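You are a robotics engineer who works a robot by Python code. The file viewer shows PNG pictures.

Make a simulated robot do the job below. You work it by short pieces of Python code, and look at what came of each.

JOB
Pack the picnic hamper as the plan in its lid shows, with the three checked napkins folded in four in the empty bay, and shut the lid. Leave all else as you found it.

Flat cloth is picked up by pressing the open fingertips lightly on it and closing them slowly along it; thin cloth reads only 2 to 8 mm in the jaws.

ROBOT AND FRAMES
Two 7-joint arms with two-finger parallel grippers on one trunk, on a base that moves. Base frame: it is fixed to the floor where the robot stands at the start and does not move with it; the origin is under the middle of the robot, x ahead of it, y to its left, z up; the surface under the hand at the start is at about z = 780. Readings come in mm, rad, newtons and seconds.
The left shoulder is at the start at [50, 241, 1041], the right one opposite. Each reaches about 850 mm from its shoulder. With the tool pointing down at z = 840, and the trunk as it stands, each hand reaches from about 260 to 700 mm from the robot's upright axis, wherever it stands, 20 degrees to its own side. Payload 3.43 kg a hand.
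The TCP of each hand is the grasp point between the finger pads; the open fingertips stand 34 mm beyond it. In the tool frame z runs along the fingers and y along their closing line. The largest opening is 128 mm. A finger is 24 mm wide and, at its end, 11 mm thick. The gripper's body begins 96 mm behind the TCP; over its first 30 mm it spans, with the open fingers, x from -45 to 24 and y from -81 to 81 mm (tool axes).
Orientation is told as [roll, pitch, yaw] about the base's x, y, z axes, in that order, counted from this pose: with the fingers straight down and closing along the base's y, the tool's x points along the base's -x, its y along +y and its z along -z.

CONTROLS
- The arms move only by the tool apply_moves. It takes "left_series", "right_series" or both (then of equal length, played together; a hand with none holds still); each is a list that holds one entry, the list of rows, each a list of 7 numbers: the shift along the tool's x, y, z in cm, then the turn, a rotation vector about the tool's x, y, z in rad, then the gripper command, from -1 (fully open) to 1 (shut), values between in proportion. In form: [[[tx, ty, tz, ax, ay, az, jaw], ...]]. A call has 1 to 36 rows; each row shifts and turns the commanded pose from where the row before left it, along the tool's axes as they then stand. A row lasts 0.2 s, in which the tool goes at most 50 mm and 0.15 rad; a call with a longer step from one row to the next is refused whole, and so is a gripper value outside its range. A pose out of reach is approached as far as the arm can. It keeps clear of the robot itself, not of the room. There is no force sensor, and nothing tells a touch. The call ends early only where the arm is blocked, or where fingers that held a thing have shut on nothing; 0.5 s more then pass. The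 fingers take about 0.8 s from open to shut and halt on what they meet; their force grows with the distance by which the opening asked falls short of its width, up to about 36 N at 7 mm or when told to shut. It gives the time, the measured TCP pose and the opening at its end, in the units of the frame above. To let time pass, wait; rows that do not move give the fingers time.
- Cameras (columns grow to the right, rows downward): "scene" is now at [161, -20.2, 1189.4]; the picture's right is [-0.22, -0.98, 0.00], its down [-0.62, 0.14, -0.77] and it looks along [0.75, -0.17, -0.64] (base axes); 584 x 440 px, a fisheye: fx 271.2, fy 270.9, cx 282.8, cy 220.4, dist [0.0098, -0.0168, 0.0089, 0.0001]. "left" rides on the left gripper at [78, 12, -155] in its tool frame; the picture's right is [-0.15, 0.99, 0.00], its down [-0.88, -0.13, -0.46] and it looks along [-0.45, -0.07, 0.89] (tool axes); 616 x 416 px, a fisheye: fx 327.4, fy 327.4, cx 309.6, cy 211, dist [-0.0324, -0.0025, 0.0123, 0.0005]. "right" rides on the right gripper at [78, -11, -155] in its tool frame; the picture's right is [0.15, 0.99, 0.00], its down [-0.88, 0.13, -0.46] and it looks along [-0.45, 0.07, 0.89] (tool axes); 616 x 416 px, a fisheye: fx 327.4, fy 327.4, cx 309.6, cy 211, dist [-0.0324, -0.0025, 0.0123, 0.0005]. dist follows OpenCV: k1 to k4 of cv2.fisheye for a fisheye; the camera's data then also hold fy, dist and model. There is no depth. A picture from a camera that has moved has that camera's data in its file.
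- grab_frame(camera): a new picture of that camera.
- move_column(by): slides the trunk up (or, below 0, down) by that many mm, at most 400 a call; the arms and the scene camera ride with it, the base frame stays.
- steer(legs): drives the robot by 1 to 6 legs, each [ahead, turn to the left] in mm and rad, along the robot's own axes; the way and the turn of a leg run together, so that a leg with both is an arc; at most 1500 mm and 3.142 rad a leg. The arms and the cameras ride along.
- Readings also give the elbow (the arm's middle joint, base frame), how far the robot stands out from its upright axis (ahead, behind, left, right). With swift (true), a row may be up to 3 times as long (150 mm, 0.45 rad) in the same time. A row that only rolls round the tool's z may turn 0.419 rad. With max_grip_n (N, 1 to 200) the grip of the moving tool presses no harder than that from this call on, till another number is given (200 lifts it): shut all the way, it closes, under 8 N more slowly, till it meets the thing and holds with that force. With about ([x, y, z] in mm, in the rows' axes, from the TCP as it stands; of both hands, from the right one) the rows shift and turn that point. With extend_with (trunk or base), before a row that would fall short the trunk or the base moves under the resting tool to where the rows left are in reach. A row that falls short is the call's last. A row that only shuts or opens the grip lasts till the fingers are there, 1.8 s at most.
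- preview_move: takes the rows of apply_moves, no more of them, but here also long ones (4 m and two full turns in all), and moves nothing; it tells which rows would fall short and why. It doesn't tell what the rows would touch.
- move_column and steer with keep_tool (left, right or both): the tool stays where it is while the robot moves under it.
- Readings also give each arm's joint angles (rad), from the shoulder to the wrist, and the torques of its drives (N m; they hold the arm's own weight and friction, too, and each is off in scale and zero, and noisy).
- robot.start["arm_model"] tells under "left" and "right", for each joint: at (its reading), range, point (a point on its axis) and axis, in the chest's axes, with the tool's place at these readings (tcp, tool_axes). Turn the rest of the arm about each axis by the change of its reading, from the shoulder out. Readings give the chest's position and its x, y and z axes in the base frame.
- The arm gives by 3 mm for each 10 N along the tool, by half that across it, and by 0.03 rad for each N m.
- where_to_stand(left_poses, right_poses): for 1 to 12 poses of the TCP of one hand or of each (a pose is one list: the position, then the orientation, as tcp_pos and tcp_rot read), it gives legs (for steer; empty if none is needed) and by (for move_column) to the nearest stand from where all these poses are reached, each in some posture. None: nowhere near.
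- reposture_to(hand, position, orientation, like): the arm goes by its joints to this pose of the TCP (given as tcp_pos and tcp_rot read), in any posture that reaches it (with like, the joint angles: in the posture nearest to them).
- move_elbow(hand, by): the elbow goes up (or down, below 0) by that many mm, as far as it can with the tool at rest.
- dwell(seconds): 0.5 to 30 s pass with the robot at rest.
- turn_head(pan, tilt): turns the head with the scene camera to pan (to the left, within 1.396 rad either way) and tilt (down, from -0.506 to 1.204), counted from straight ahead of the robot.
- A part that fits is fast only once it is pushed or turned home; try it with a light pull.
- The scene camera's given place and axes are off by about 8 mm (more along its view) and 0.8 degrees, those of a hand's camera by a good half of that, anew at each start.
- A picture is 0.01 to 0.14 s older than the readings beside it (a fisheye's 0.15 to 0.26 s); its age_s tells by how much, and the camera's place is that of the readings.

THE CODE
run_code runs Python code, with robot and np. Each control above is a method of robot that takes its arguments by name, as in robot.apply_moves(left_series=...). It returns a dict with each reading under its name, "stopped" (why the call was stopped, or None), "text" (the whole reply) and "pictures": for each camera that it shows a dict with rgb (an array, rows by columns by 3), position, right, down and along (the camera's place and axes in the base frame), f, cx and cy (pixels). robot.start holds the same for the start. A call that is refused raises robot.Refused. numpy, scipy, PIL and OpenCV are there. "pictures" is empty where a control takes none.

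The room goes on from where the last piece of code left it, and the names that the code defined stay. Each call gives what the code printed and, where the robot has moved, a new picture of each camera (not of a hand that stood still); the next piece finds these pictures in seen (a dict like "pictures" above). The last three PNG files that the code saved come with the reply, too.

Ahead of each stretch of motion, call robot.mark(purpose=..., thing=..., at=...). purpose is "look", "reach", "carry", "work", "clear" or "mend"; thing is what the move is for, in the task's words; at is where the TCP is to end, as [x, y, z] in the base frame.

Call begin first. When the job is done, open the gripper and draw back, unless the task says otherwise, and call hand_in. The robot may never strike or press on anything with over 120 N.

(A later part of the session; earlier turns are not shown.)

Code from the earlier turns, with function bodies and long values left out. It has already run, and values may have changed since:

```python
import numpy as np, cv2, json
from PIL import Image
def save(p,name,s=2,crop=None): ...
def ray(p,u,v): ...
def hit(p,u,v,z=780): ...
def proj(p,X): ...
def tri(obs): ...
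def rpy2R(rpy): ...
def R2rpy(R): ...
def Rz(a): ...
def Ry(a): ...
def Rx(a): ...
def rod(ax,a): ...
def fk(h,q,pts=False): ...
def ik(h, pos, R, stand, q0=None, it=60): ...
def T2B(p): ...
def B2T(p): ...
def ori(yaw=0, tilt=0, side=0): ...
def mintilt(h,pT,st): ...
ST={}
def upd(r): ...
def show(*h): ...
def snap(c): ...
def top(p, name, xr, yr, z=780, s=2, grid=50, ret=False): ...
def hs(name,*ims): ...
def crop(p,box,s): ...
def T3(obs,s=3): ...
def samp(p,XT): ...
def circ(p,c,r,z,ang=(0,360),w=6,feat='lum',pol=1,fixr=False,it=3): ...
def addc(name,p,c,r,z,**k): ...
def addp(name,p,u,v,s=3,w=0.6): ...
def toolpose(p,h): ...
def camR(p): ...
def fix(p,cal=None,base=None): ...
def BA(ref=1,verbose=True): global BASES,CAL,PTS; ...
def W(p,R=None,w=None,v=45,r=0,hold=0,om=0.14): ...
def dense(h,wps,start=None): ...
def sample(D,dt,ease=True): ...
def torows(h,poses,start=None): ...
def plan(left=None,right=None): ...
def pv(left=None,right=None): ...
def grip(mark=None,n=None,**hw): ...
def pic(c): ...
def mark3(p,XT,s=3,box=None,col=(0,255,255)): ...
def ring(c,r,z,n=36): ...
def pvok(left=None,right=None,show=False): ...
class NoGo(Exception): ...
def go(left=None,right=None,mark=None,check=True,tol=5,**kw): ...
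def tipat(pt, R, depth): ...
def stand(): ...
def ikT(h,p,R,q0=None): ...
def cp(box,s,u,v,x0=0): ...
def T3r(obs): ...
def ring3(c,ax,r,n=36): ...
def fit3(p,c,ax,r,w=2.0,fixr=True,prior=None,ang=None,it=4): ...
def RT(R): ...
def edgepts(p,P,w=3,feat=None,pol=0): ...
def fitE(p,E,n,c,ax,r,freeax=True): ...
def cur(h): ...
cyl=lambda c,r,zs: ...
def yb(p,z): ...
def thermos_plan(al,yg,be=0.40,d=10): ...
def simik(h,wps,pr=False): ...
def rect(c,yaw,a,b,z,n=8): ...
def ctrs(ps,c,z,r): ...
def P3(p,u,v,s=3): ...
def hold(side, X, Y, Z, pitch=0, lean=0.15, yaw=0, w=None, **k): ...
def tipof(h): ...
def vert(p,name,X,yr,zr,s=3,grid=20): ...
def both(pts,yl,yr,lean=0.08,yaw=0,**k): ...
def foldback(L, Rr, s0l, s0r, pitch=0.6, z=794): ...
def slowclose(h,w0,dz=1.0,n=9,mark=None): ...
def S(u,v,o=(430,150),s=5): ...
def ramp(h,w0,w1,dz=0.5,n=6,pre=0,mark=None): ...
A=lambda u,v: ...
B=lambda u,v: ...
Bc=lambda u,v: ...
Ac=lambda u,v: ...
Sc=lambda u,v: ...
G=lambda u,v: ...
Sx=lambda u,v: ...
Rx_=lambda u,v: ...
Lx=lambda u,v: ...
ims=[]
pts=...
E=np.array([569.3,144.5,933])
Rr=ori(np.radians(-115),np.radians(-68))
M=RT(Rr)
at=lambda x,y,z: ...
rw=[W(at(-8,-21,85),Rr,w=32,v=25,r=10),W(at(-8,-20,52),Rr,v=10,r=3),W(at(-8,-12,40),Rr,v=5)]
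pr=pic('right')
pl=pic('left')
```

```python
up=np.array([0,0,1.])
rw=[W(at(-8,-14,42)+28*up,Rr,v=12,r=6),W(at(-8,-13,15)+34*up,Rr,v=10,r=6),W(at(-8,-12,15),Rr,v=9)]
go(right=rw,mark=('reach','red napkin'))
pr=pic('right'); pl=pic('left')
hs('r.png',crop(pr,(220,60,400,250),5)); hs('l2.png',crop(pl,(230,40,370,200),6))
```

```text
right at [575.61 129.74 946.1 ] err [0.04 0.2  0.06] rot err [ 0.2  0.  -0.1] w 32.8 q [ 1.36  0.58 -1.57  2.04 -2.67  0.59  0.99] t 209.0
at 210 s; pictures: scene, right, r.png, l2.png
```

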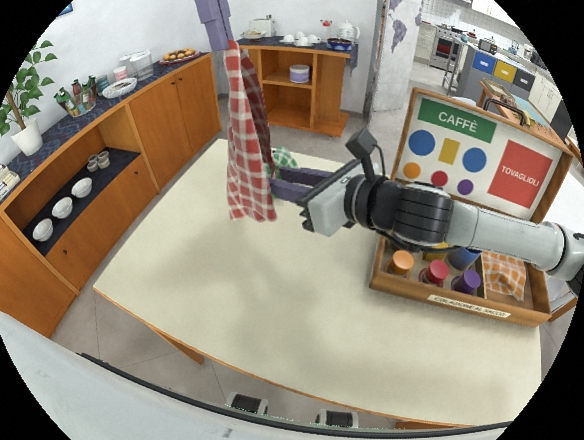

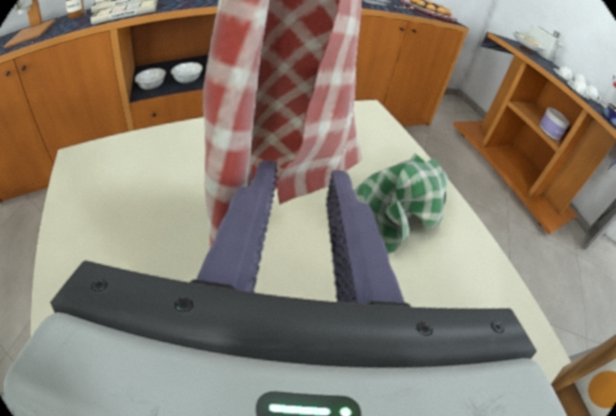

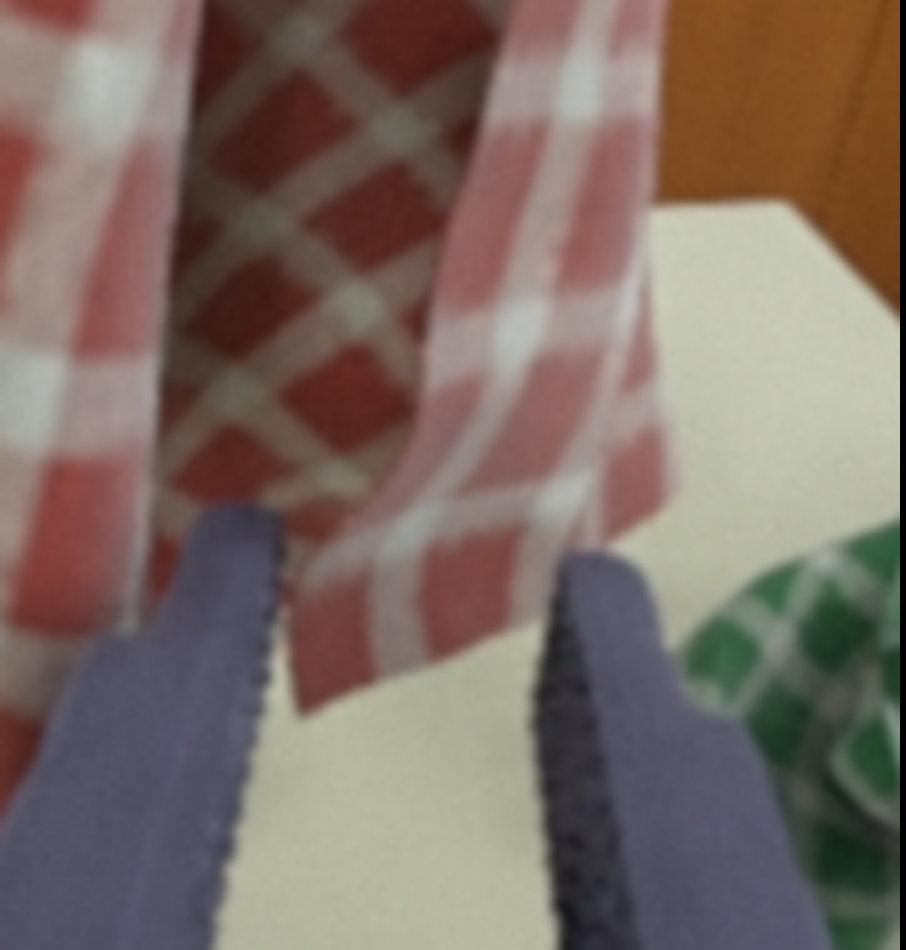

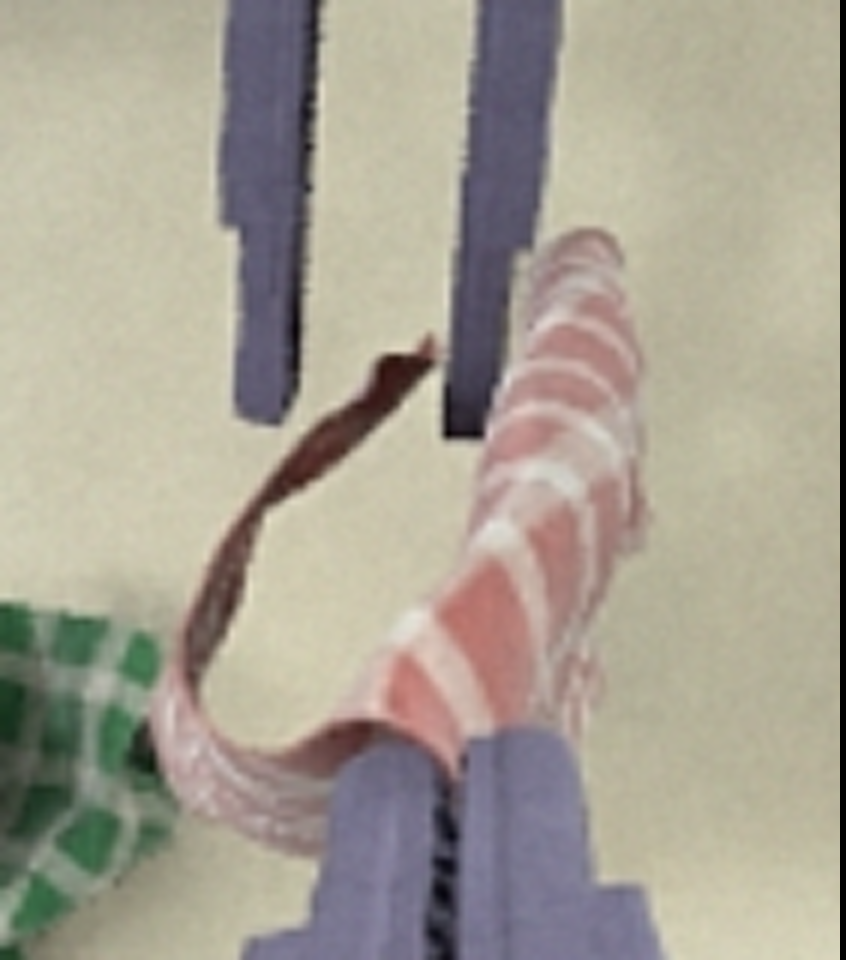

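```python
kk=T3r([(pr,*S(302,717,(220,60),5)),(pl,*S(432,332,(230,40),6))]); p,R=cur('right'); print(kk,RT(R).T@(kk[0]-p))
grip(right=0,n=36,mark=('reach','red napkin'))
pr=pic('right'); pl=pic('left')
hs('r.png',crop(pr,(220,60,400,250),5)); hs('l2.png',crop(pl,(230,40,370,200),6))
```

```text
(array([569.48, 144.83, 933.63]), [0.4, 0.4]) [ -7.48 -11.93  14.91]
right grip 1.6 [575.67 129.52 946.1 ] None
at 212 s; pictures: scene, right, r.png, l2.png
```

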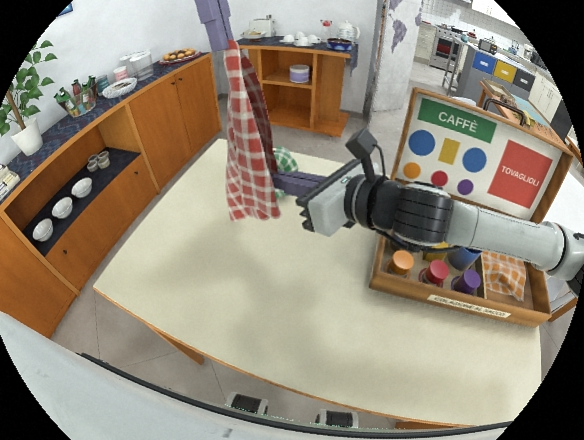

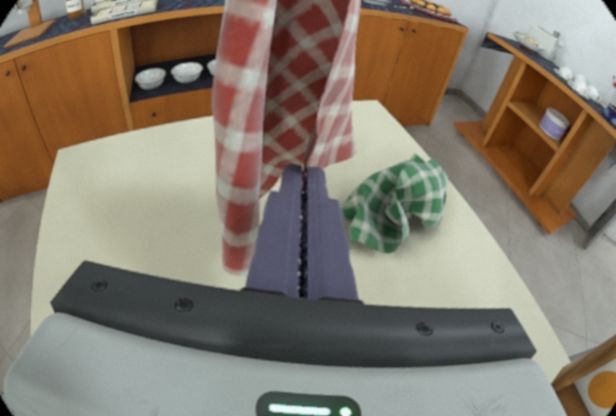

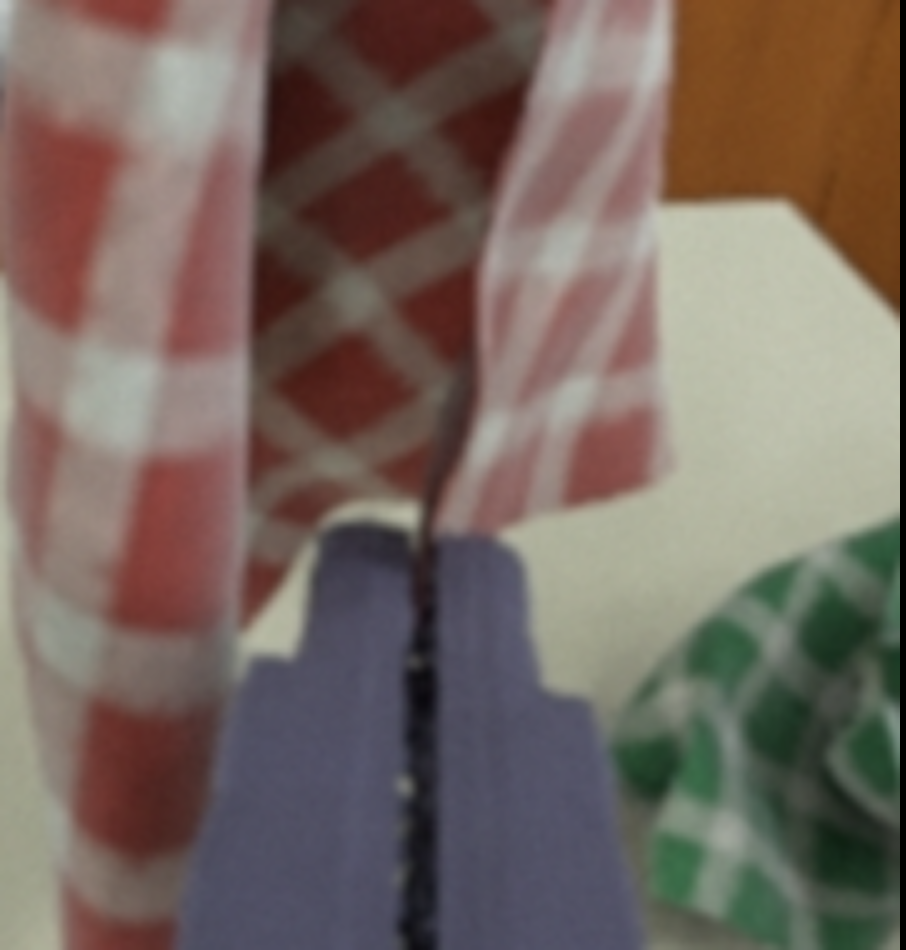

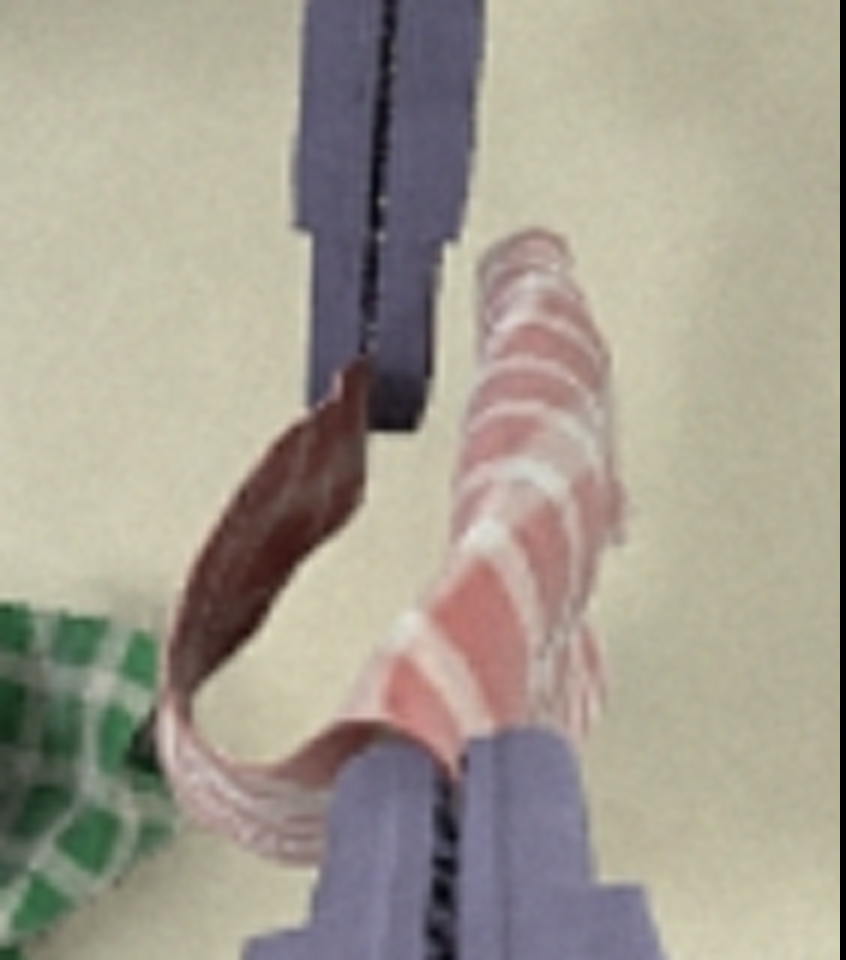

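```python
lw=[hold(1,535,262,1135,pitch=0,lean=0.15,v=25,r=40),hold(1,470,266,1065,pitch=0,lean=0.08,v=25)]
Rm=ori(np.radians(-100),np.radians(-35))
rw=[W(tipat((545,72,1000),Rm,34),Rm,v=25,r=40),hold(-1,470,11,1065,pitch=0,lean=0.08,v=25)]
print(simik('left',lw),simik('right',rw))
PS=plan(lw,rw)
print([round(float(np.linalg.norm((a[0]+RT(a[1])@[-6,0,17])-(b[0]+RT(b[1])@[-7.5,0,14])))) for a,b in zip(PS['left'],PS['right'])])
go(left=lw,right=rw,mark=('work','red napkin'))
```

```text
(np.float64(0.4), array([0.64, 0.82, 0.75, 0.79, 1.88, 0.03, 1.75])) (np.float64(0.4), array([0.67, 0.74, 0.74, 0.46, 0.35, 0.44, 2.07]))
[253, 247, 244, 245, 247, 249, 251, 253, 258, 267, 271]
left at [ 470.83  269.45 1098.7 ] err [ 0.83  0.73 -0.19] rot err [-0.2 -0.3 -0.1] w 1.2 q [ 2.3   0.87 -1.78  1.72 -0.99  1.79 -0.84] t 214.9
right at [ 469.86    8.2  1099.4 ] err [-0.14 -0.08  0.51] rot err [-0.2 -0.  -0.1] w 1.6 q [ 2.27  0.34 -1.65  1.67 -0.89  1.59 -0.07] t 214.9
at 215 s; pictures: scene, right, left
```

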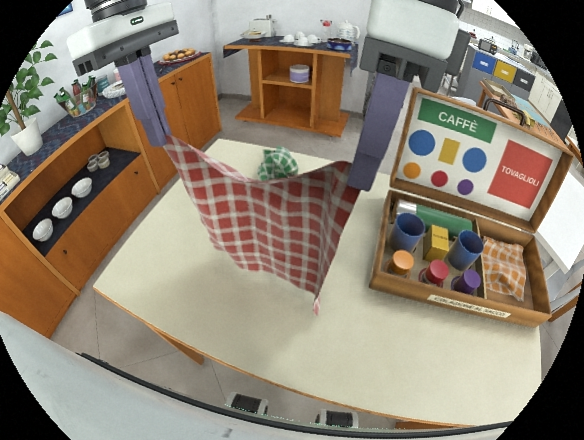

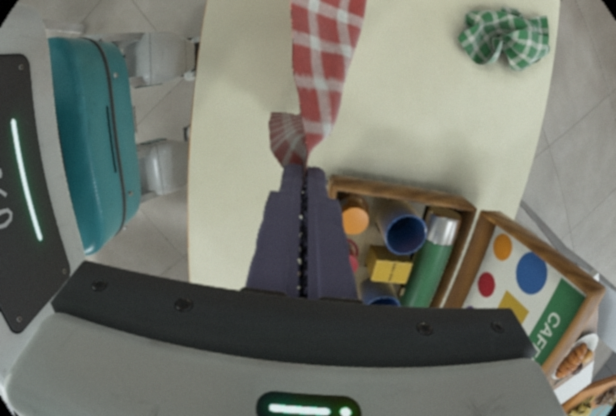

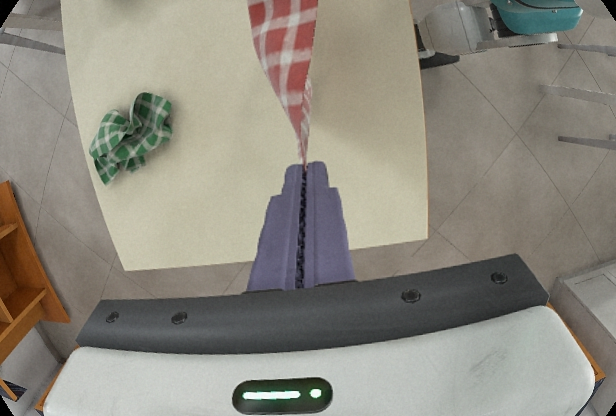

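```python
ps=pic('scene'); save(ps,'s.png',2)
vert(ps,'v.png',470,(-40,320),(770,1110))
```

```text
at 216 s; pictures: s.png, v.png
```

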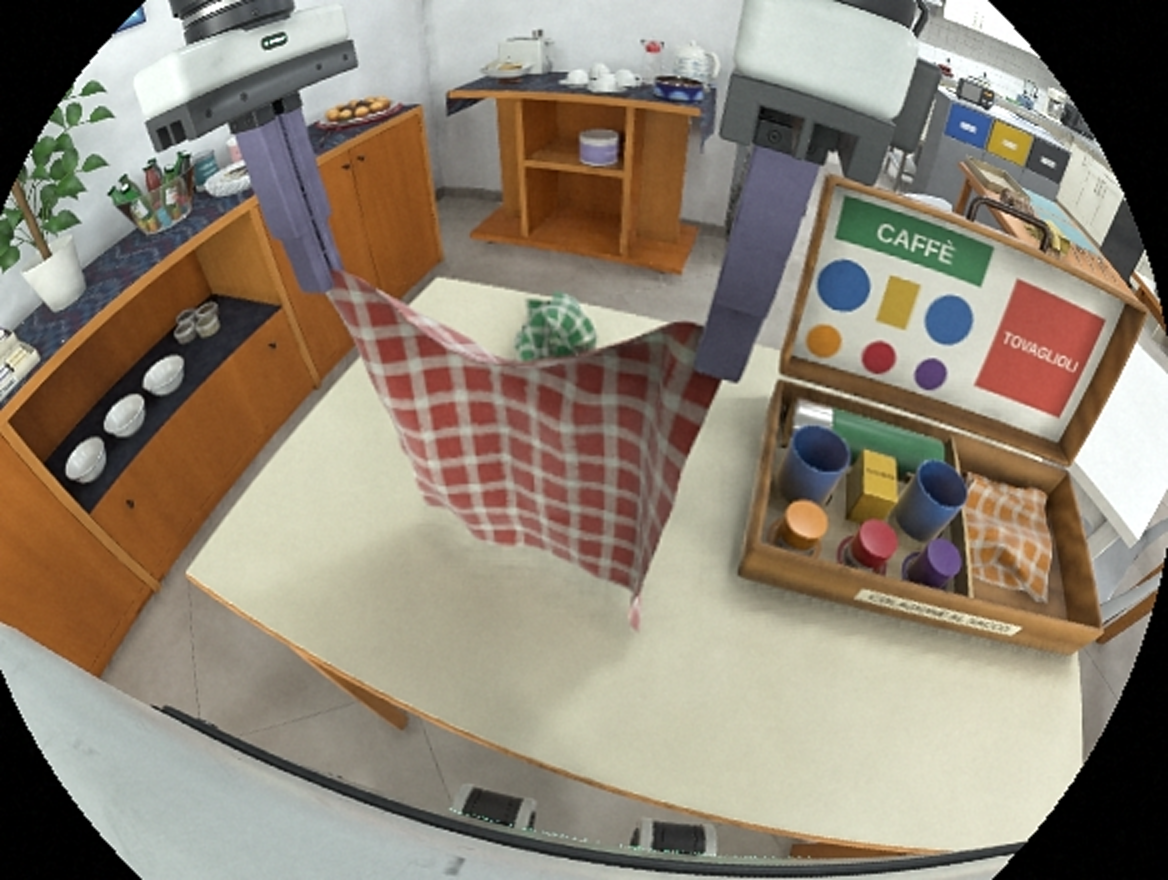

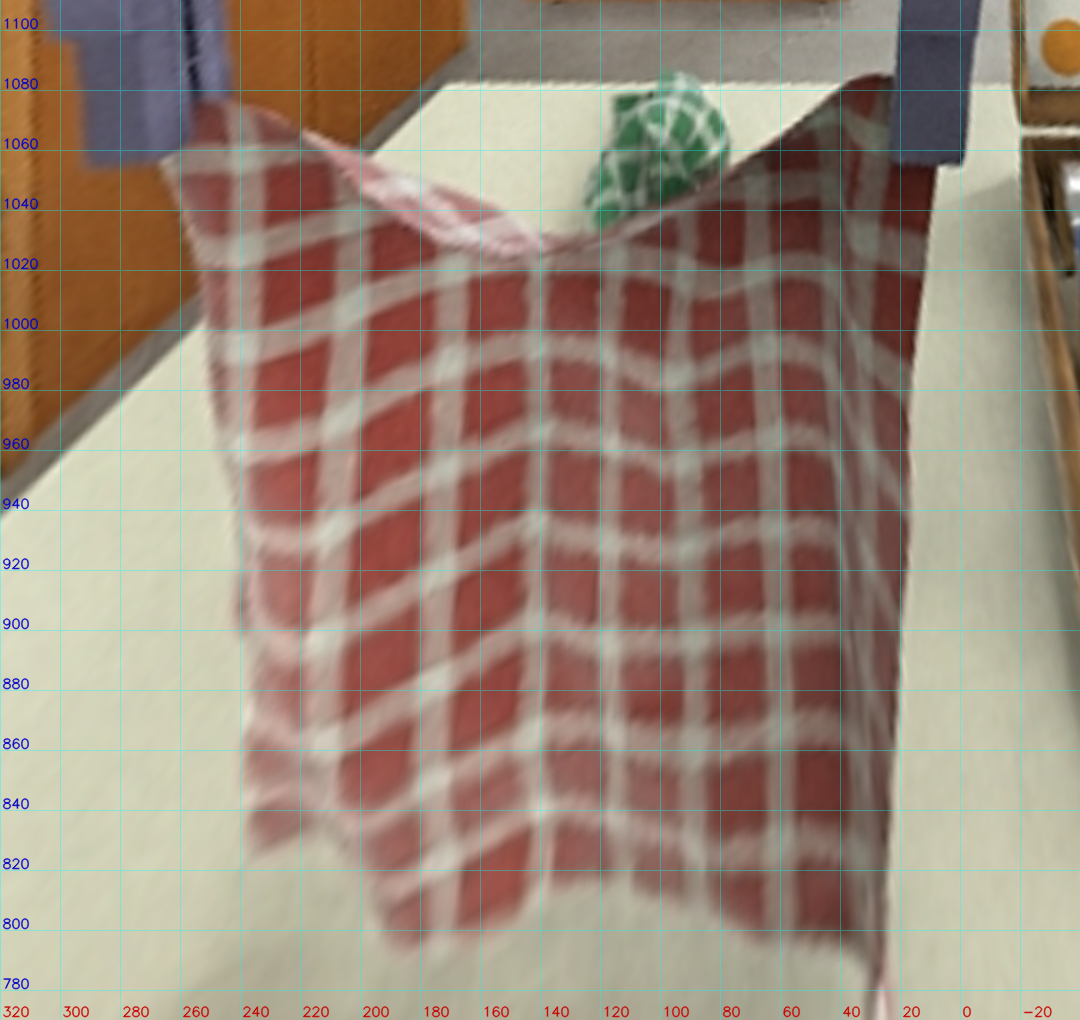

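```python
L,Rw=both([(470,1062,0)],272,4,v=6)
go(left=L,right=Rw,mark=('work','red napkin'))
ps=pic('scene'); save(ps,'s.png',2)
vert(ps,'v.png',470,(-40,320),(750,1110))
```

```text
left at [ 469.61  274.77 1096.  ] err [-0.39  0.05  0.11] rot err [ 0.2 -0.1 -0.1] w 1.2 q [ 2.3   0.88 -1.78  1.73 -1.    1.8  -0.85] t 216.9
right at [ 470.66    1.74 1095.6 ] err [ 0.66  0.45 -0.29] rot err [-0.1 -0.  -0.1] w 1.6 q [ 2.27  0.36 -1.65  1.7  -0.9   1.58 -0.07] t 216.9
at 217 s; pictures: scene, right, left, s.png, v.png
```

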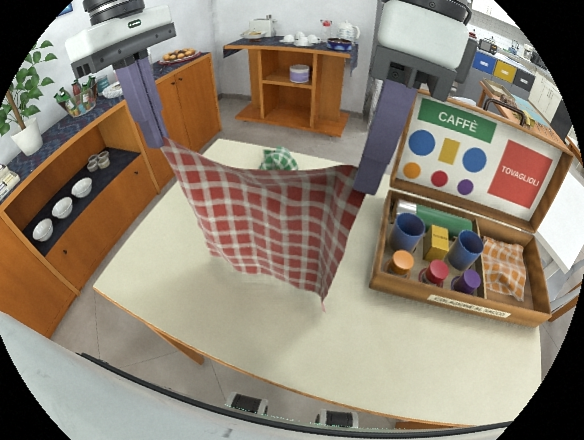

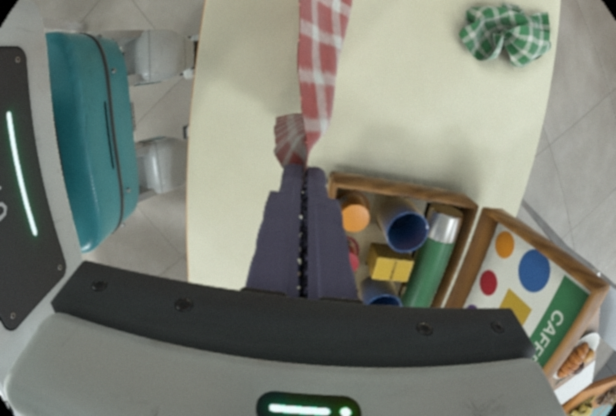

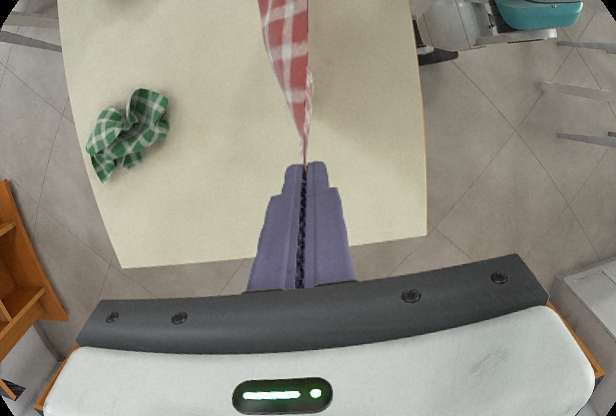

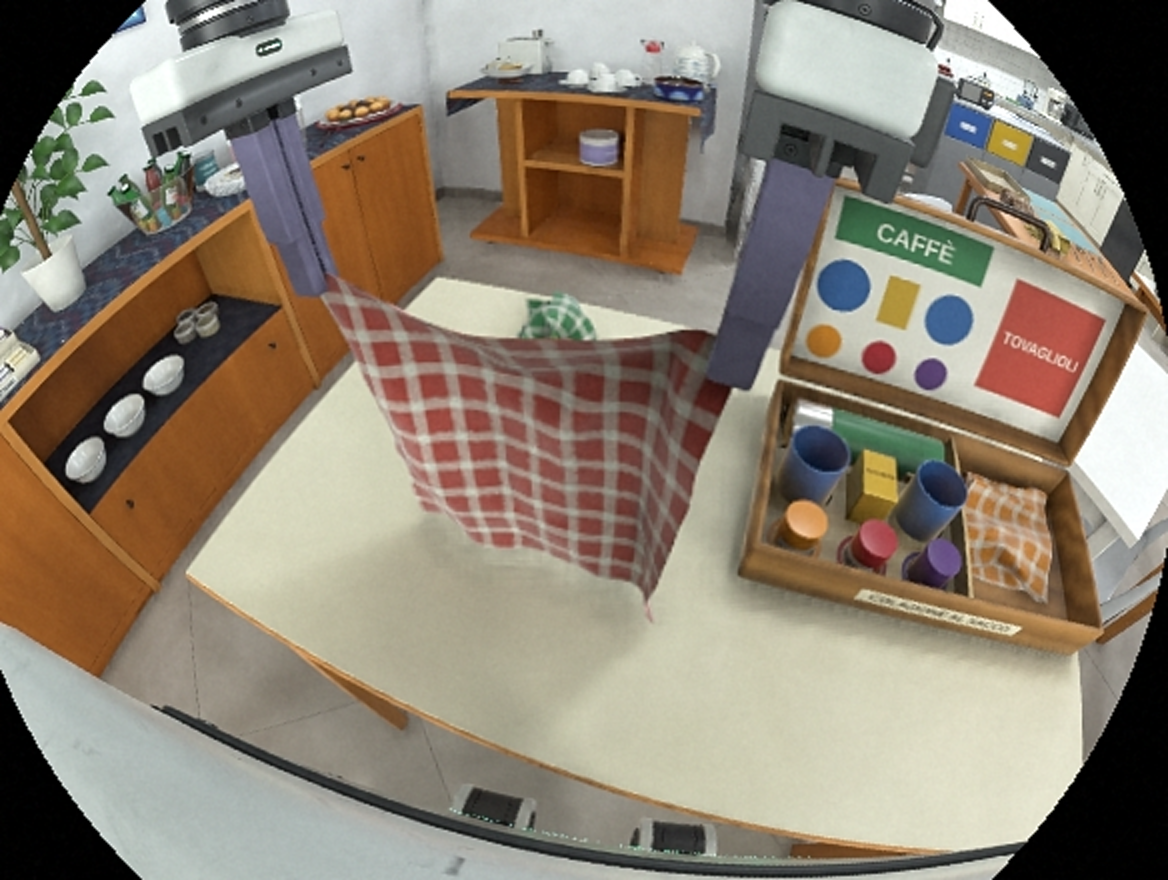

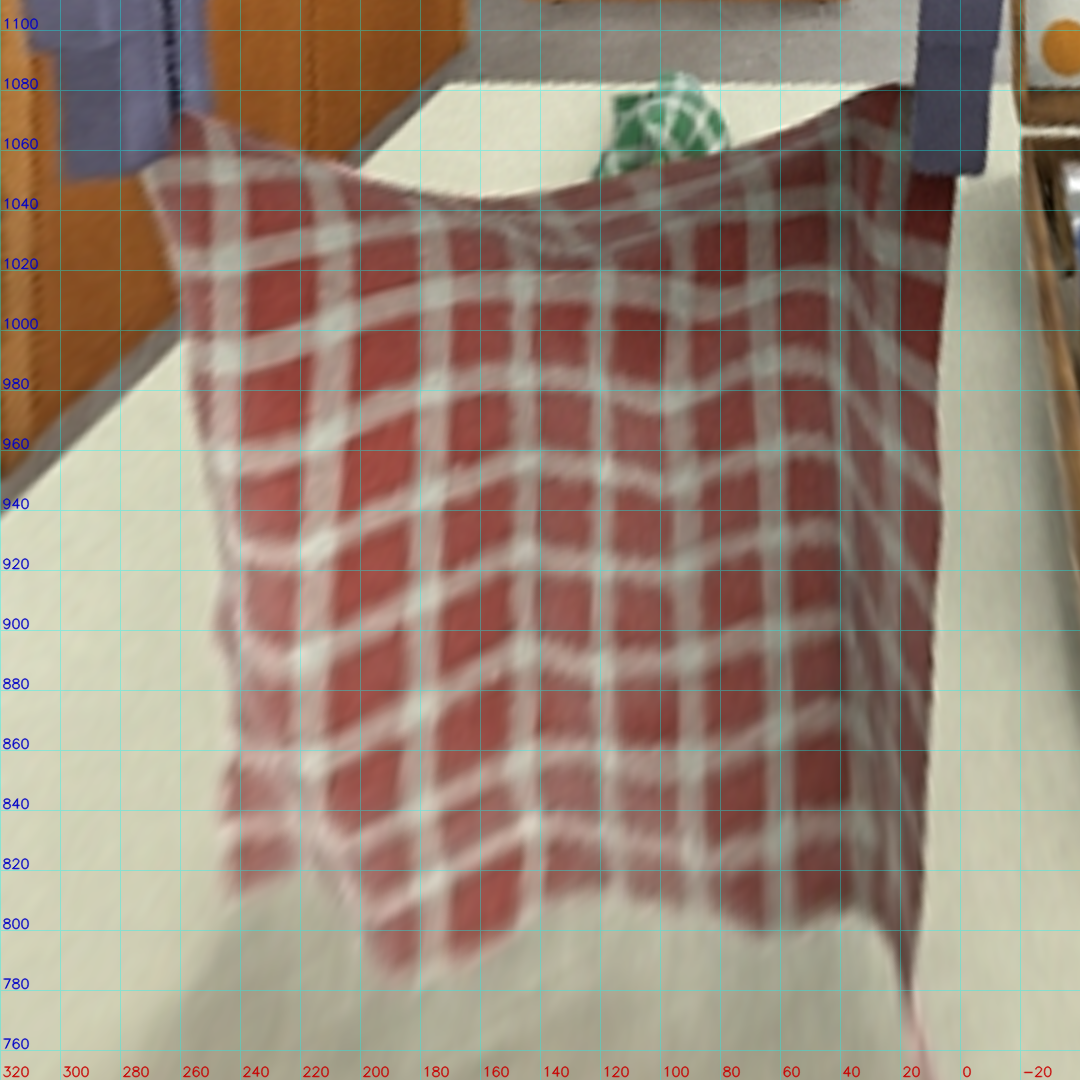

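```python
L,Rw=both([(490,1035,0),(550,985,-0.1),(610,930,-0.2),(660,890,-0.2)],272,4,v=20)
go(left=L,right=Rw,mark=('work','red napkin'))
ps=pic('scene'); save(ps,'s.png',2)
top(ps,'t.png',(420,700),(-40,340),781,3,grid=20)
```

```text
left at [666.37 273.58 922.1 ] err [-0.37 -1.14 -1.12] rot err [-0.  -0.1 -0.1] w 1.2 q [ 1.74  0.18 -1.93  0.47 -1.11  1.76 -1.46] t 221.3
right at [666.31   2.18 922.8 ] err [-0.42  0.9  -0.42] rot err [-0.  -0.3  0.3] w 1.6 q [ 1.77  0.11 -1.84  0.82 -1.06  1.61 -0.73] t 221.3
at 221 s; pictures: scene, right, left, s.png, t.png
```

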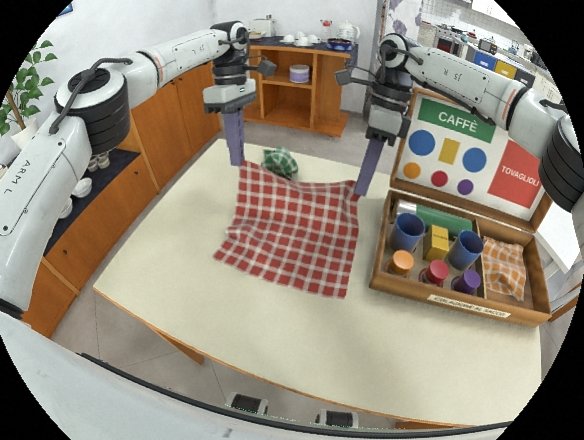

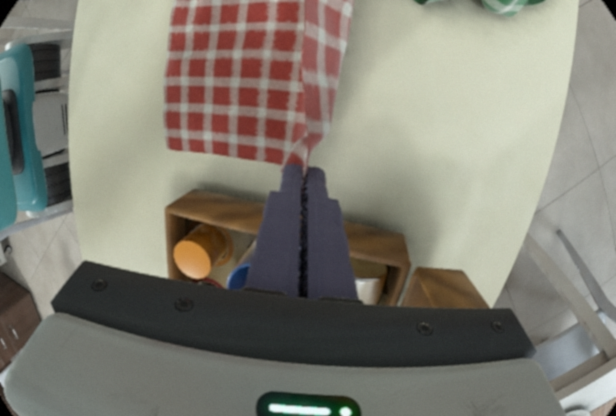

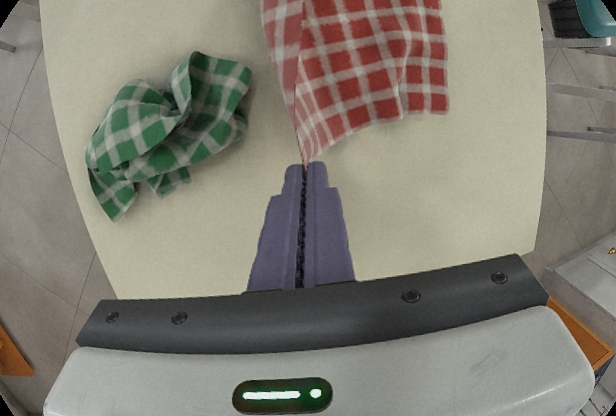

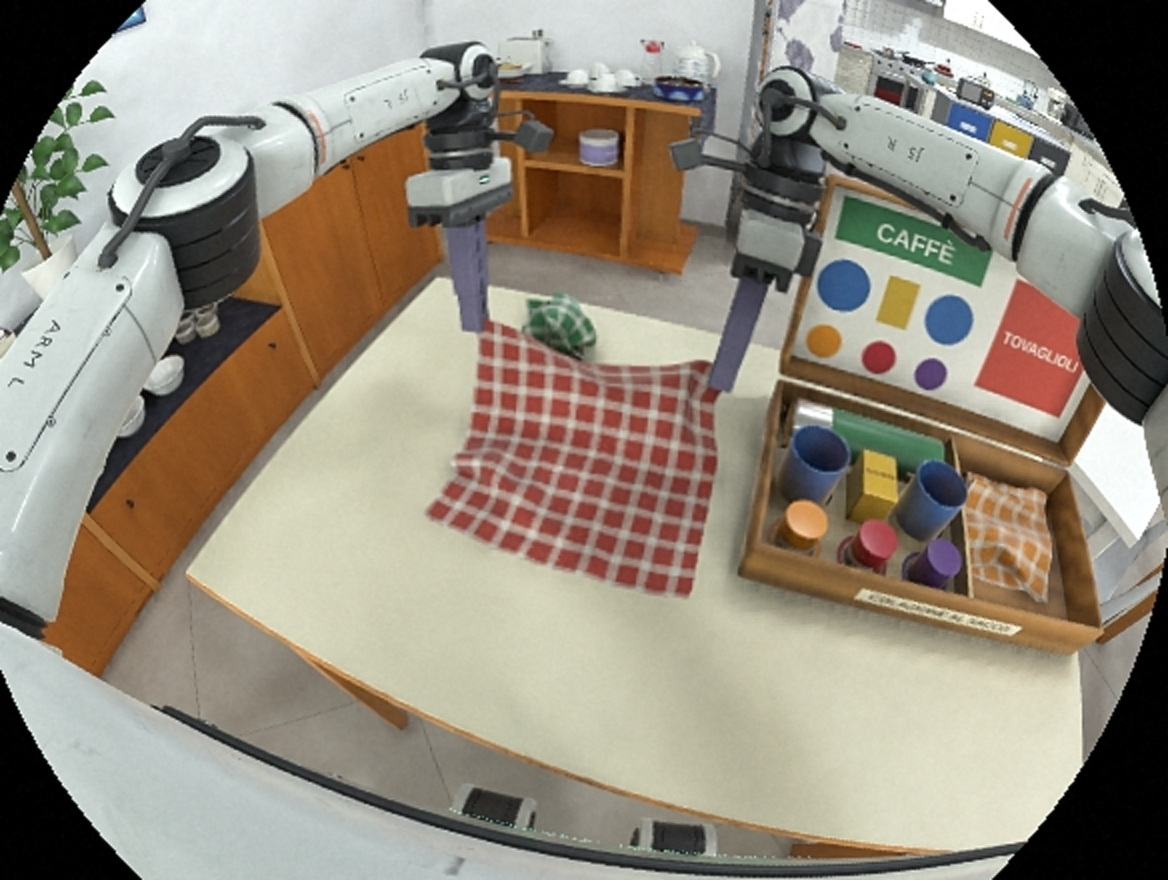

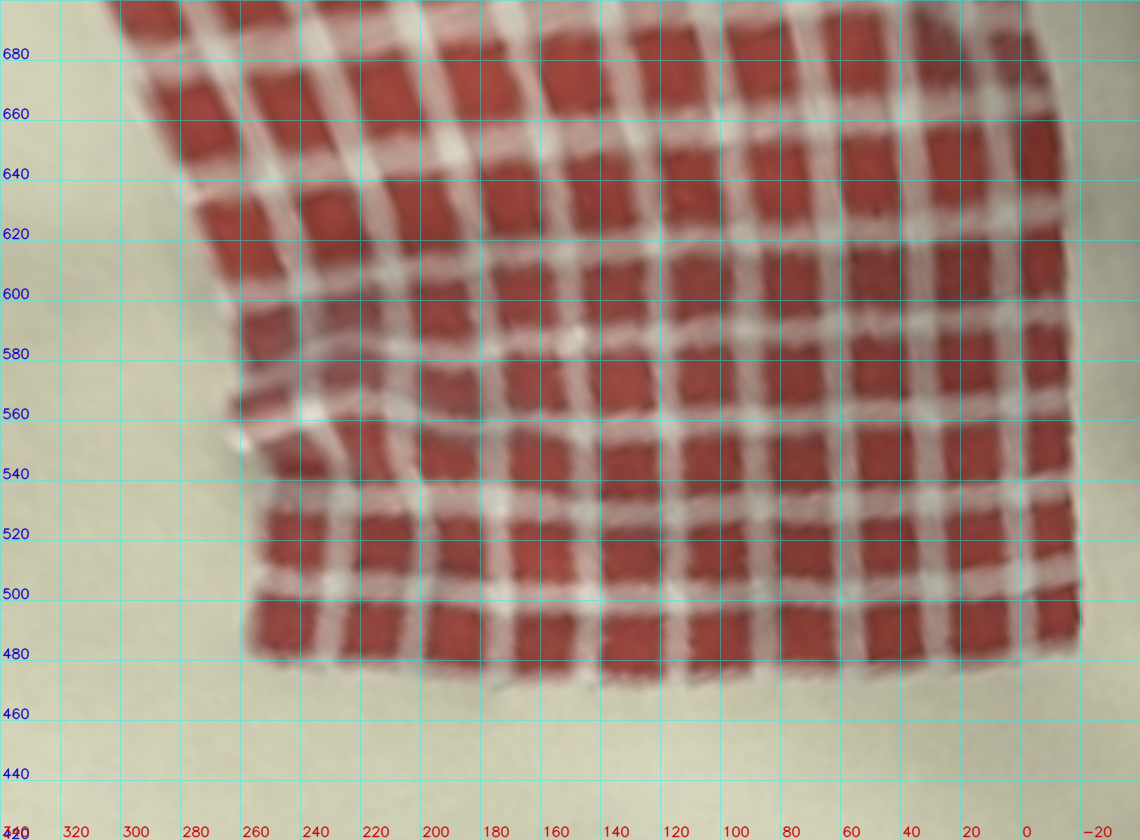

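```python
L=[hold(1,680,268,900,pitch=-0.03,lean=0.08,v=10)]; Rw=[hold(-1,666,0,893,pitch=-0.1,lean=0.08,v=10)]
go(left=L,right=Rw,mark=('work','red napkin'))
ps=pic('scene'); pl=pic('left'); pr=pic('right')
top(ps,'t.png',(420,700),(-40,340),781,3,grid=20)
a=top(pl,None,(440,640),(180,300),781,4,grid=20,ret=True)[1]; b=top(pr,None,(440,640),(-60,60),781,4,grid=20,ret=True)[1]
Image.fromarray(np.hstack([a,b])).save('t2.png')
```

```text
left at [681.59 271.19 934.3 ] err [0.57 0.47 0.42] rot err [-0.1  0.3 -0.1] w 1.2 q [ 1.81  0.32 -1.91  0.76 -1.14  1.57 -1.33] t 222.3
right at [670.    -2.49 927.5 ] err [0.62 0.23 0.78] rot err [0.2 0.3 0.2] w 1.6 q [ 1.81  0.18 -1.85  0.97 -1.11  1.52 -0.67] t 222.3
at 223 s; pictures: scene, right, left, t.png, t2.png
```

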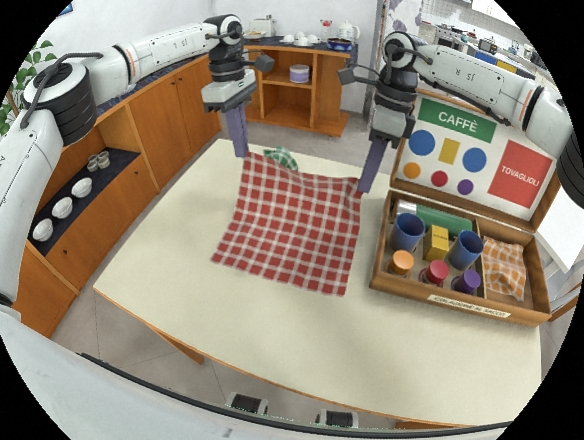

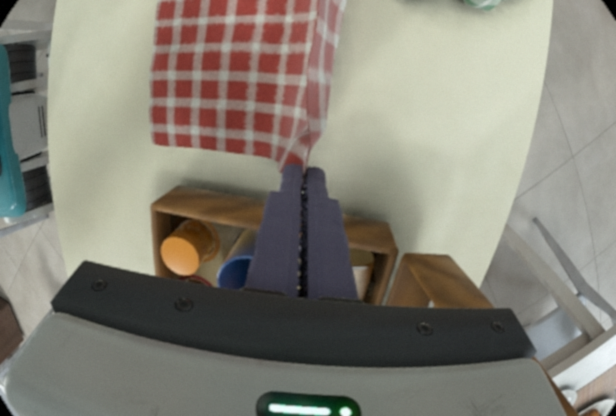

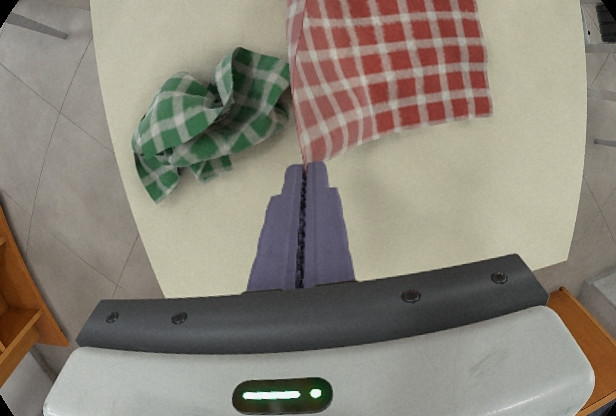

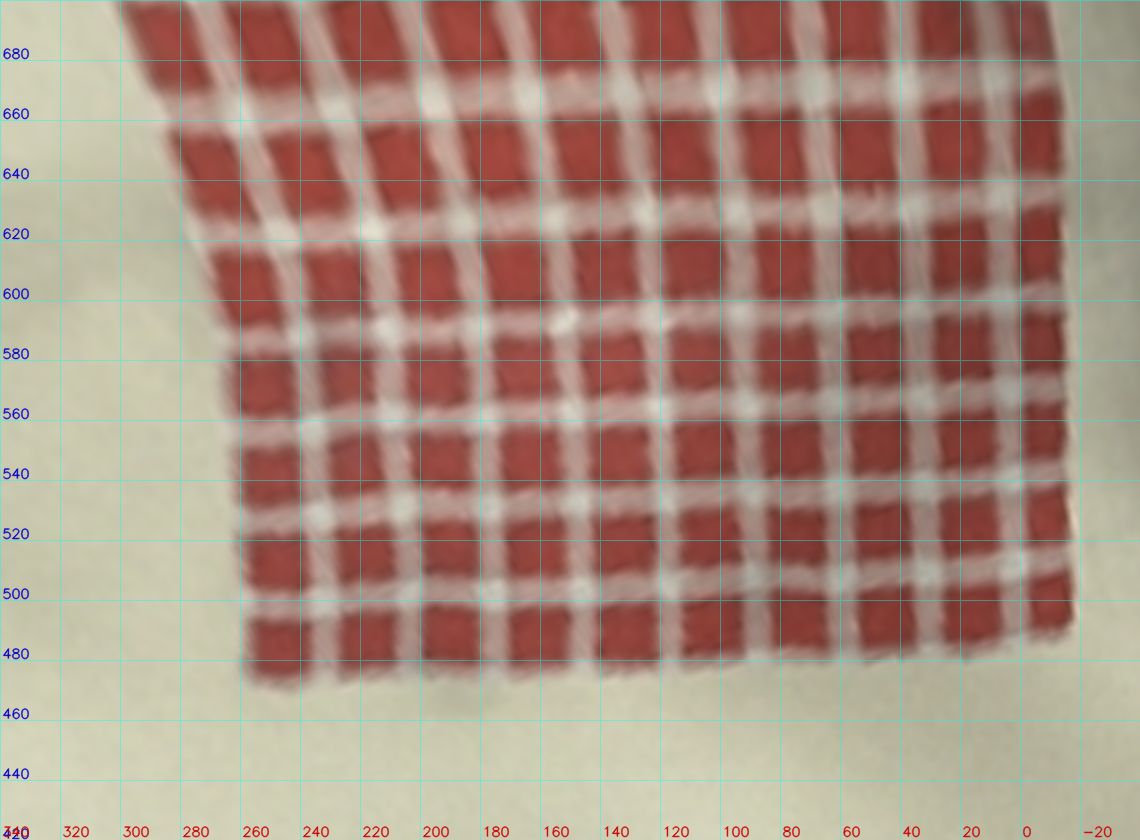

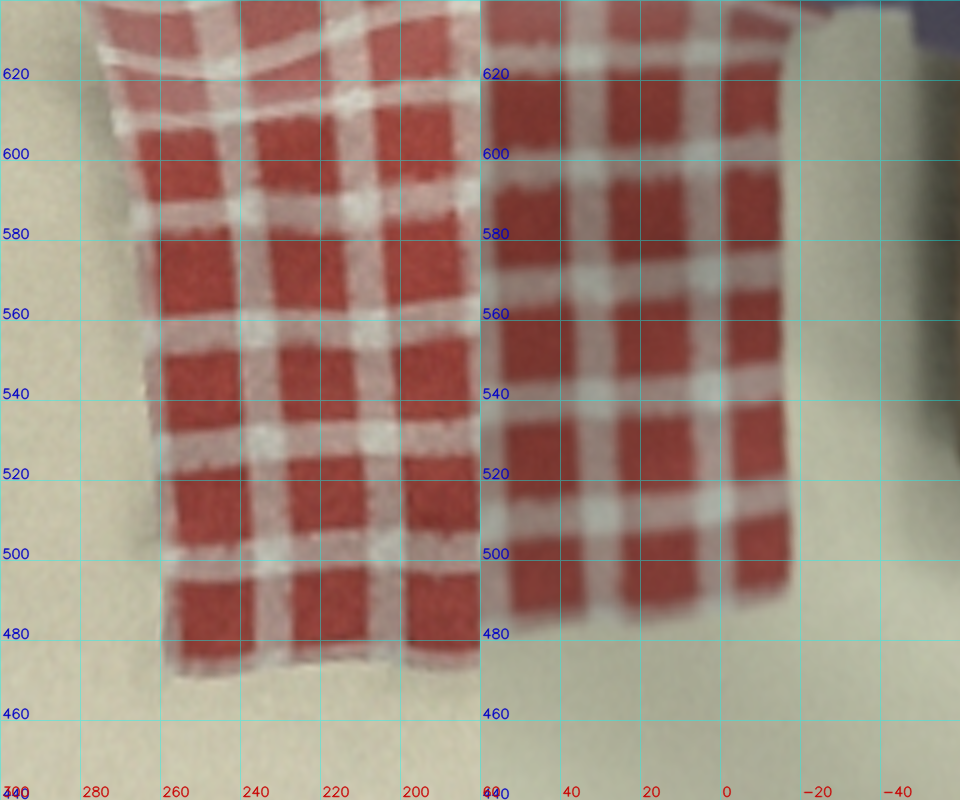

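```python
def foldback(L,Rr,s0l,s0r,pitch=0.6,z=794,yaw=0):
    out=[]
    for side,F,S_ in((1,L,s0l),(-1,Rr,s0r)):
        F=np.array(F,float); S_=np.array(S_,float); w=[]
        for f,zz,p,fy in((0.33,885,0.05,0.3),(0.68,860,0.35,0.7),(0.9,825,0.55,0.95),(1,z,pitch,1)):
            w.append(hold(side,S_[0]+f*(F[0]-S_[0]),S_[1]+fy*(F[1]-S_[1]),zz,pitch=p,lean=0.08,yaw=yaw*f,v=20,r=20,om=0.1))
        out.append(w)
    return out
L,Rw=foldback((485,257),(508,-12),tipof('left'),tipof('right'),yaw=0.06)
go(left=L,right=Rw,mark=('work','red napkin'))
ps=pic('scene'); pl=pic('left'); pr=pic('right')
top(ps,'t.png',(420,700),(-40,340),783,3,grid=20)
a=top(pl,None,(440,660),(160,300),783,4,grid=20,ret=True)[1]; b=top(pr,None,(440,660),(-50,90),783,4,grid=20,ret=True)[1]
Image.fromarray(np.hstack([a,b])).save('t2.png')
```

```text
left at [465.03 258.24 822.1 ] err [-0.71 -0.33  0.13] rot err [-0.1  0.4 -0.1] w 1.2 q [ 1.77  1.22 -2.18  2.48 -2.48  1.02 -0.15] t 226.2
right at [488.93 -15.08 821.8 ] err [-0.13  0.78 -0.17] rot err [-0.3  0.1 -0.3] w 1.6 q [ 1.93  0.14 -2.18  2.3  -2.22  1.27  0.84] t 226.2
at 226 s; pictures: scene, right, left, t.png, t2.png
```

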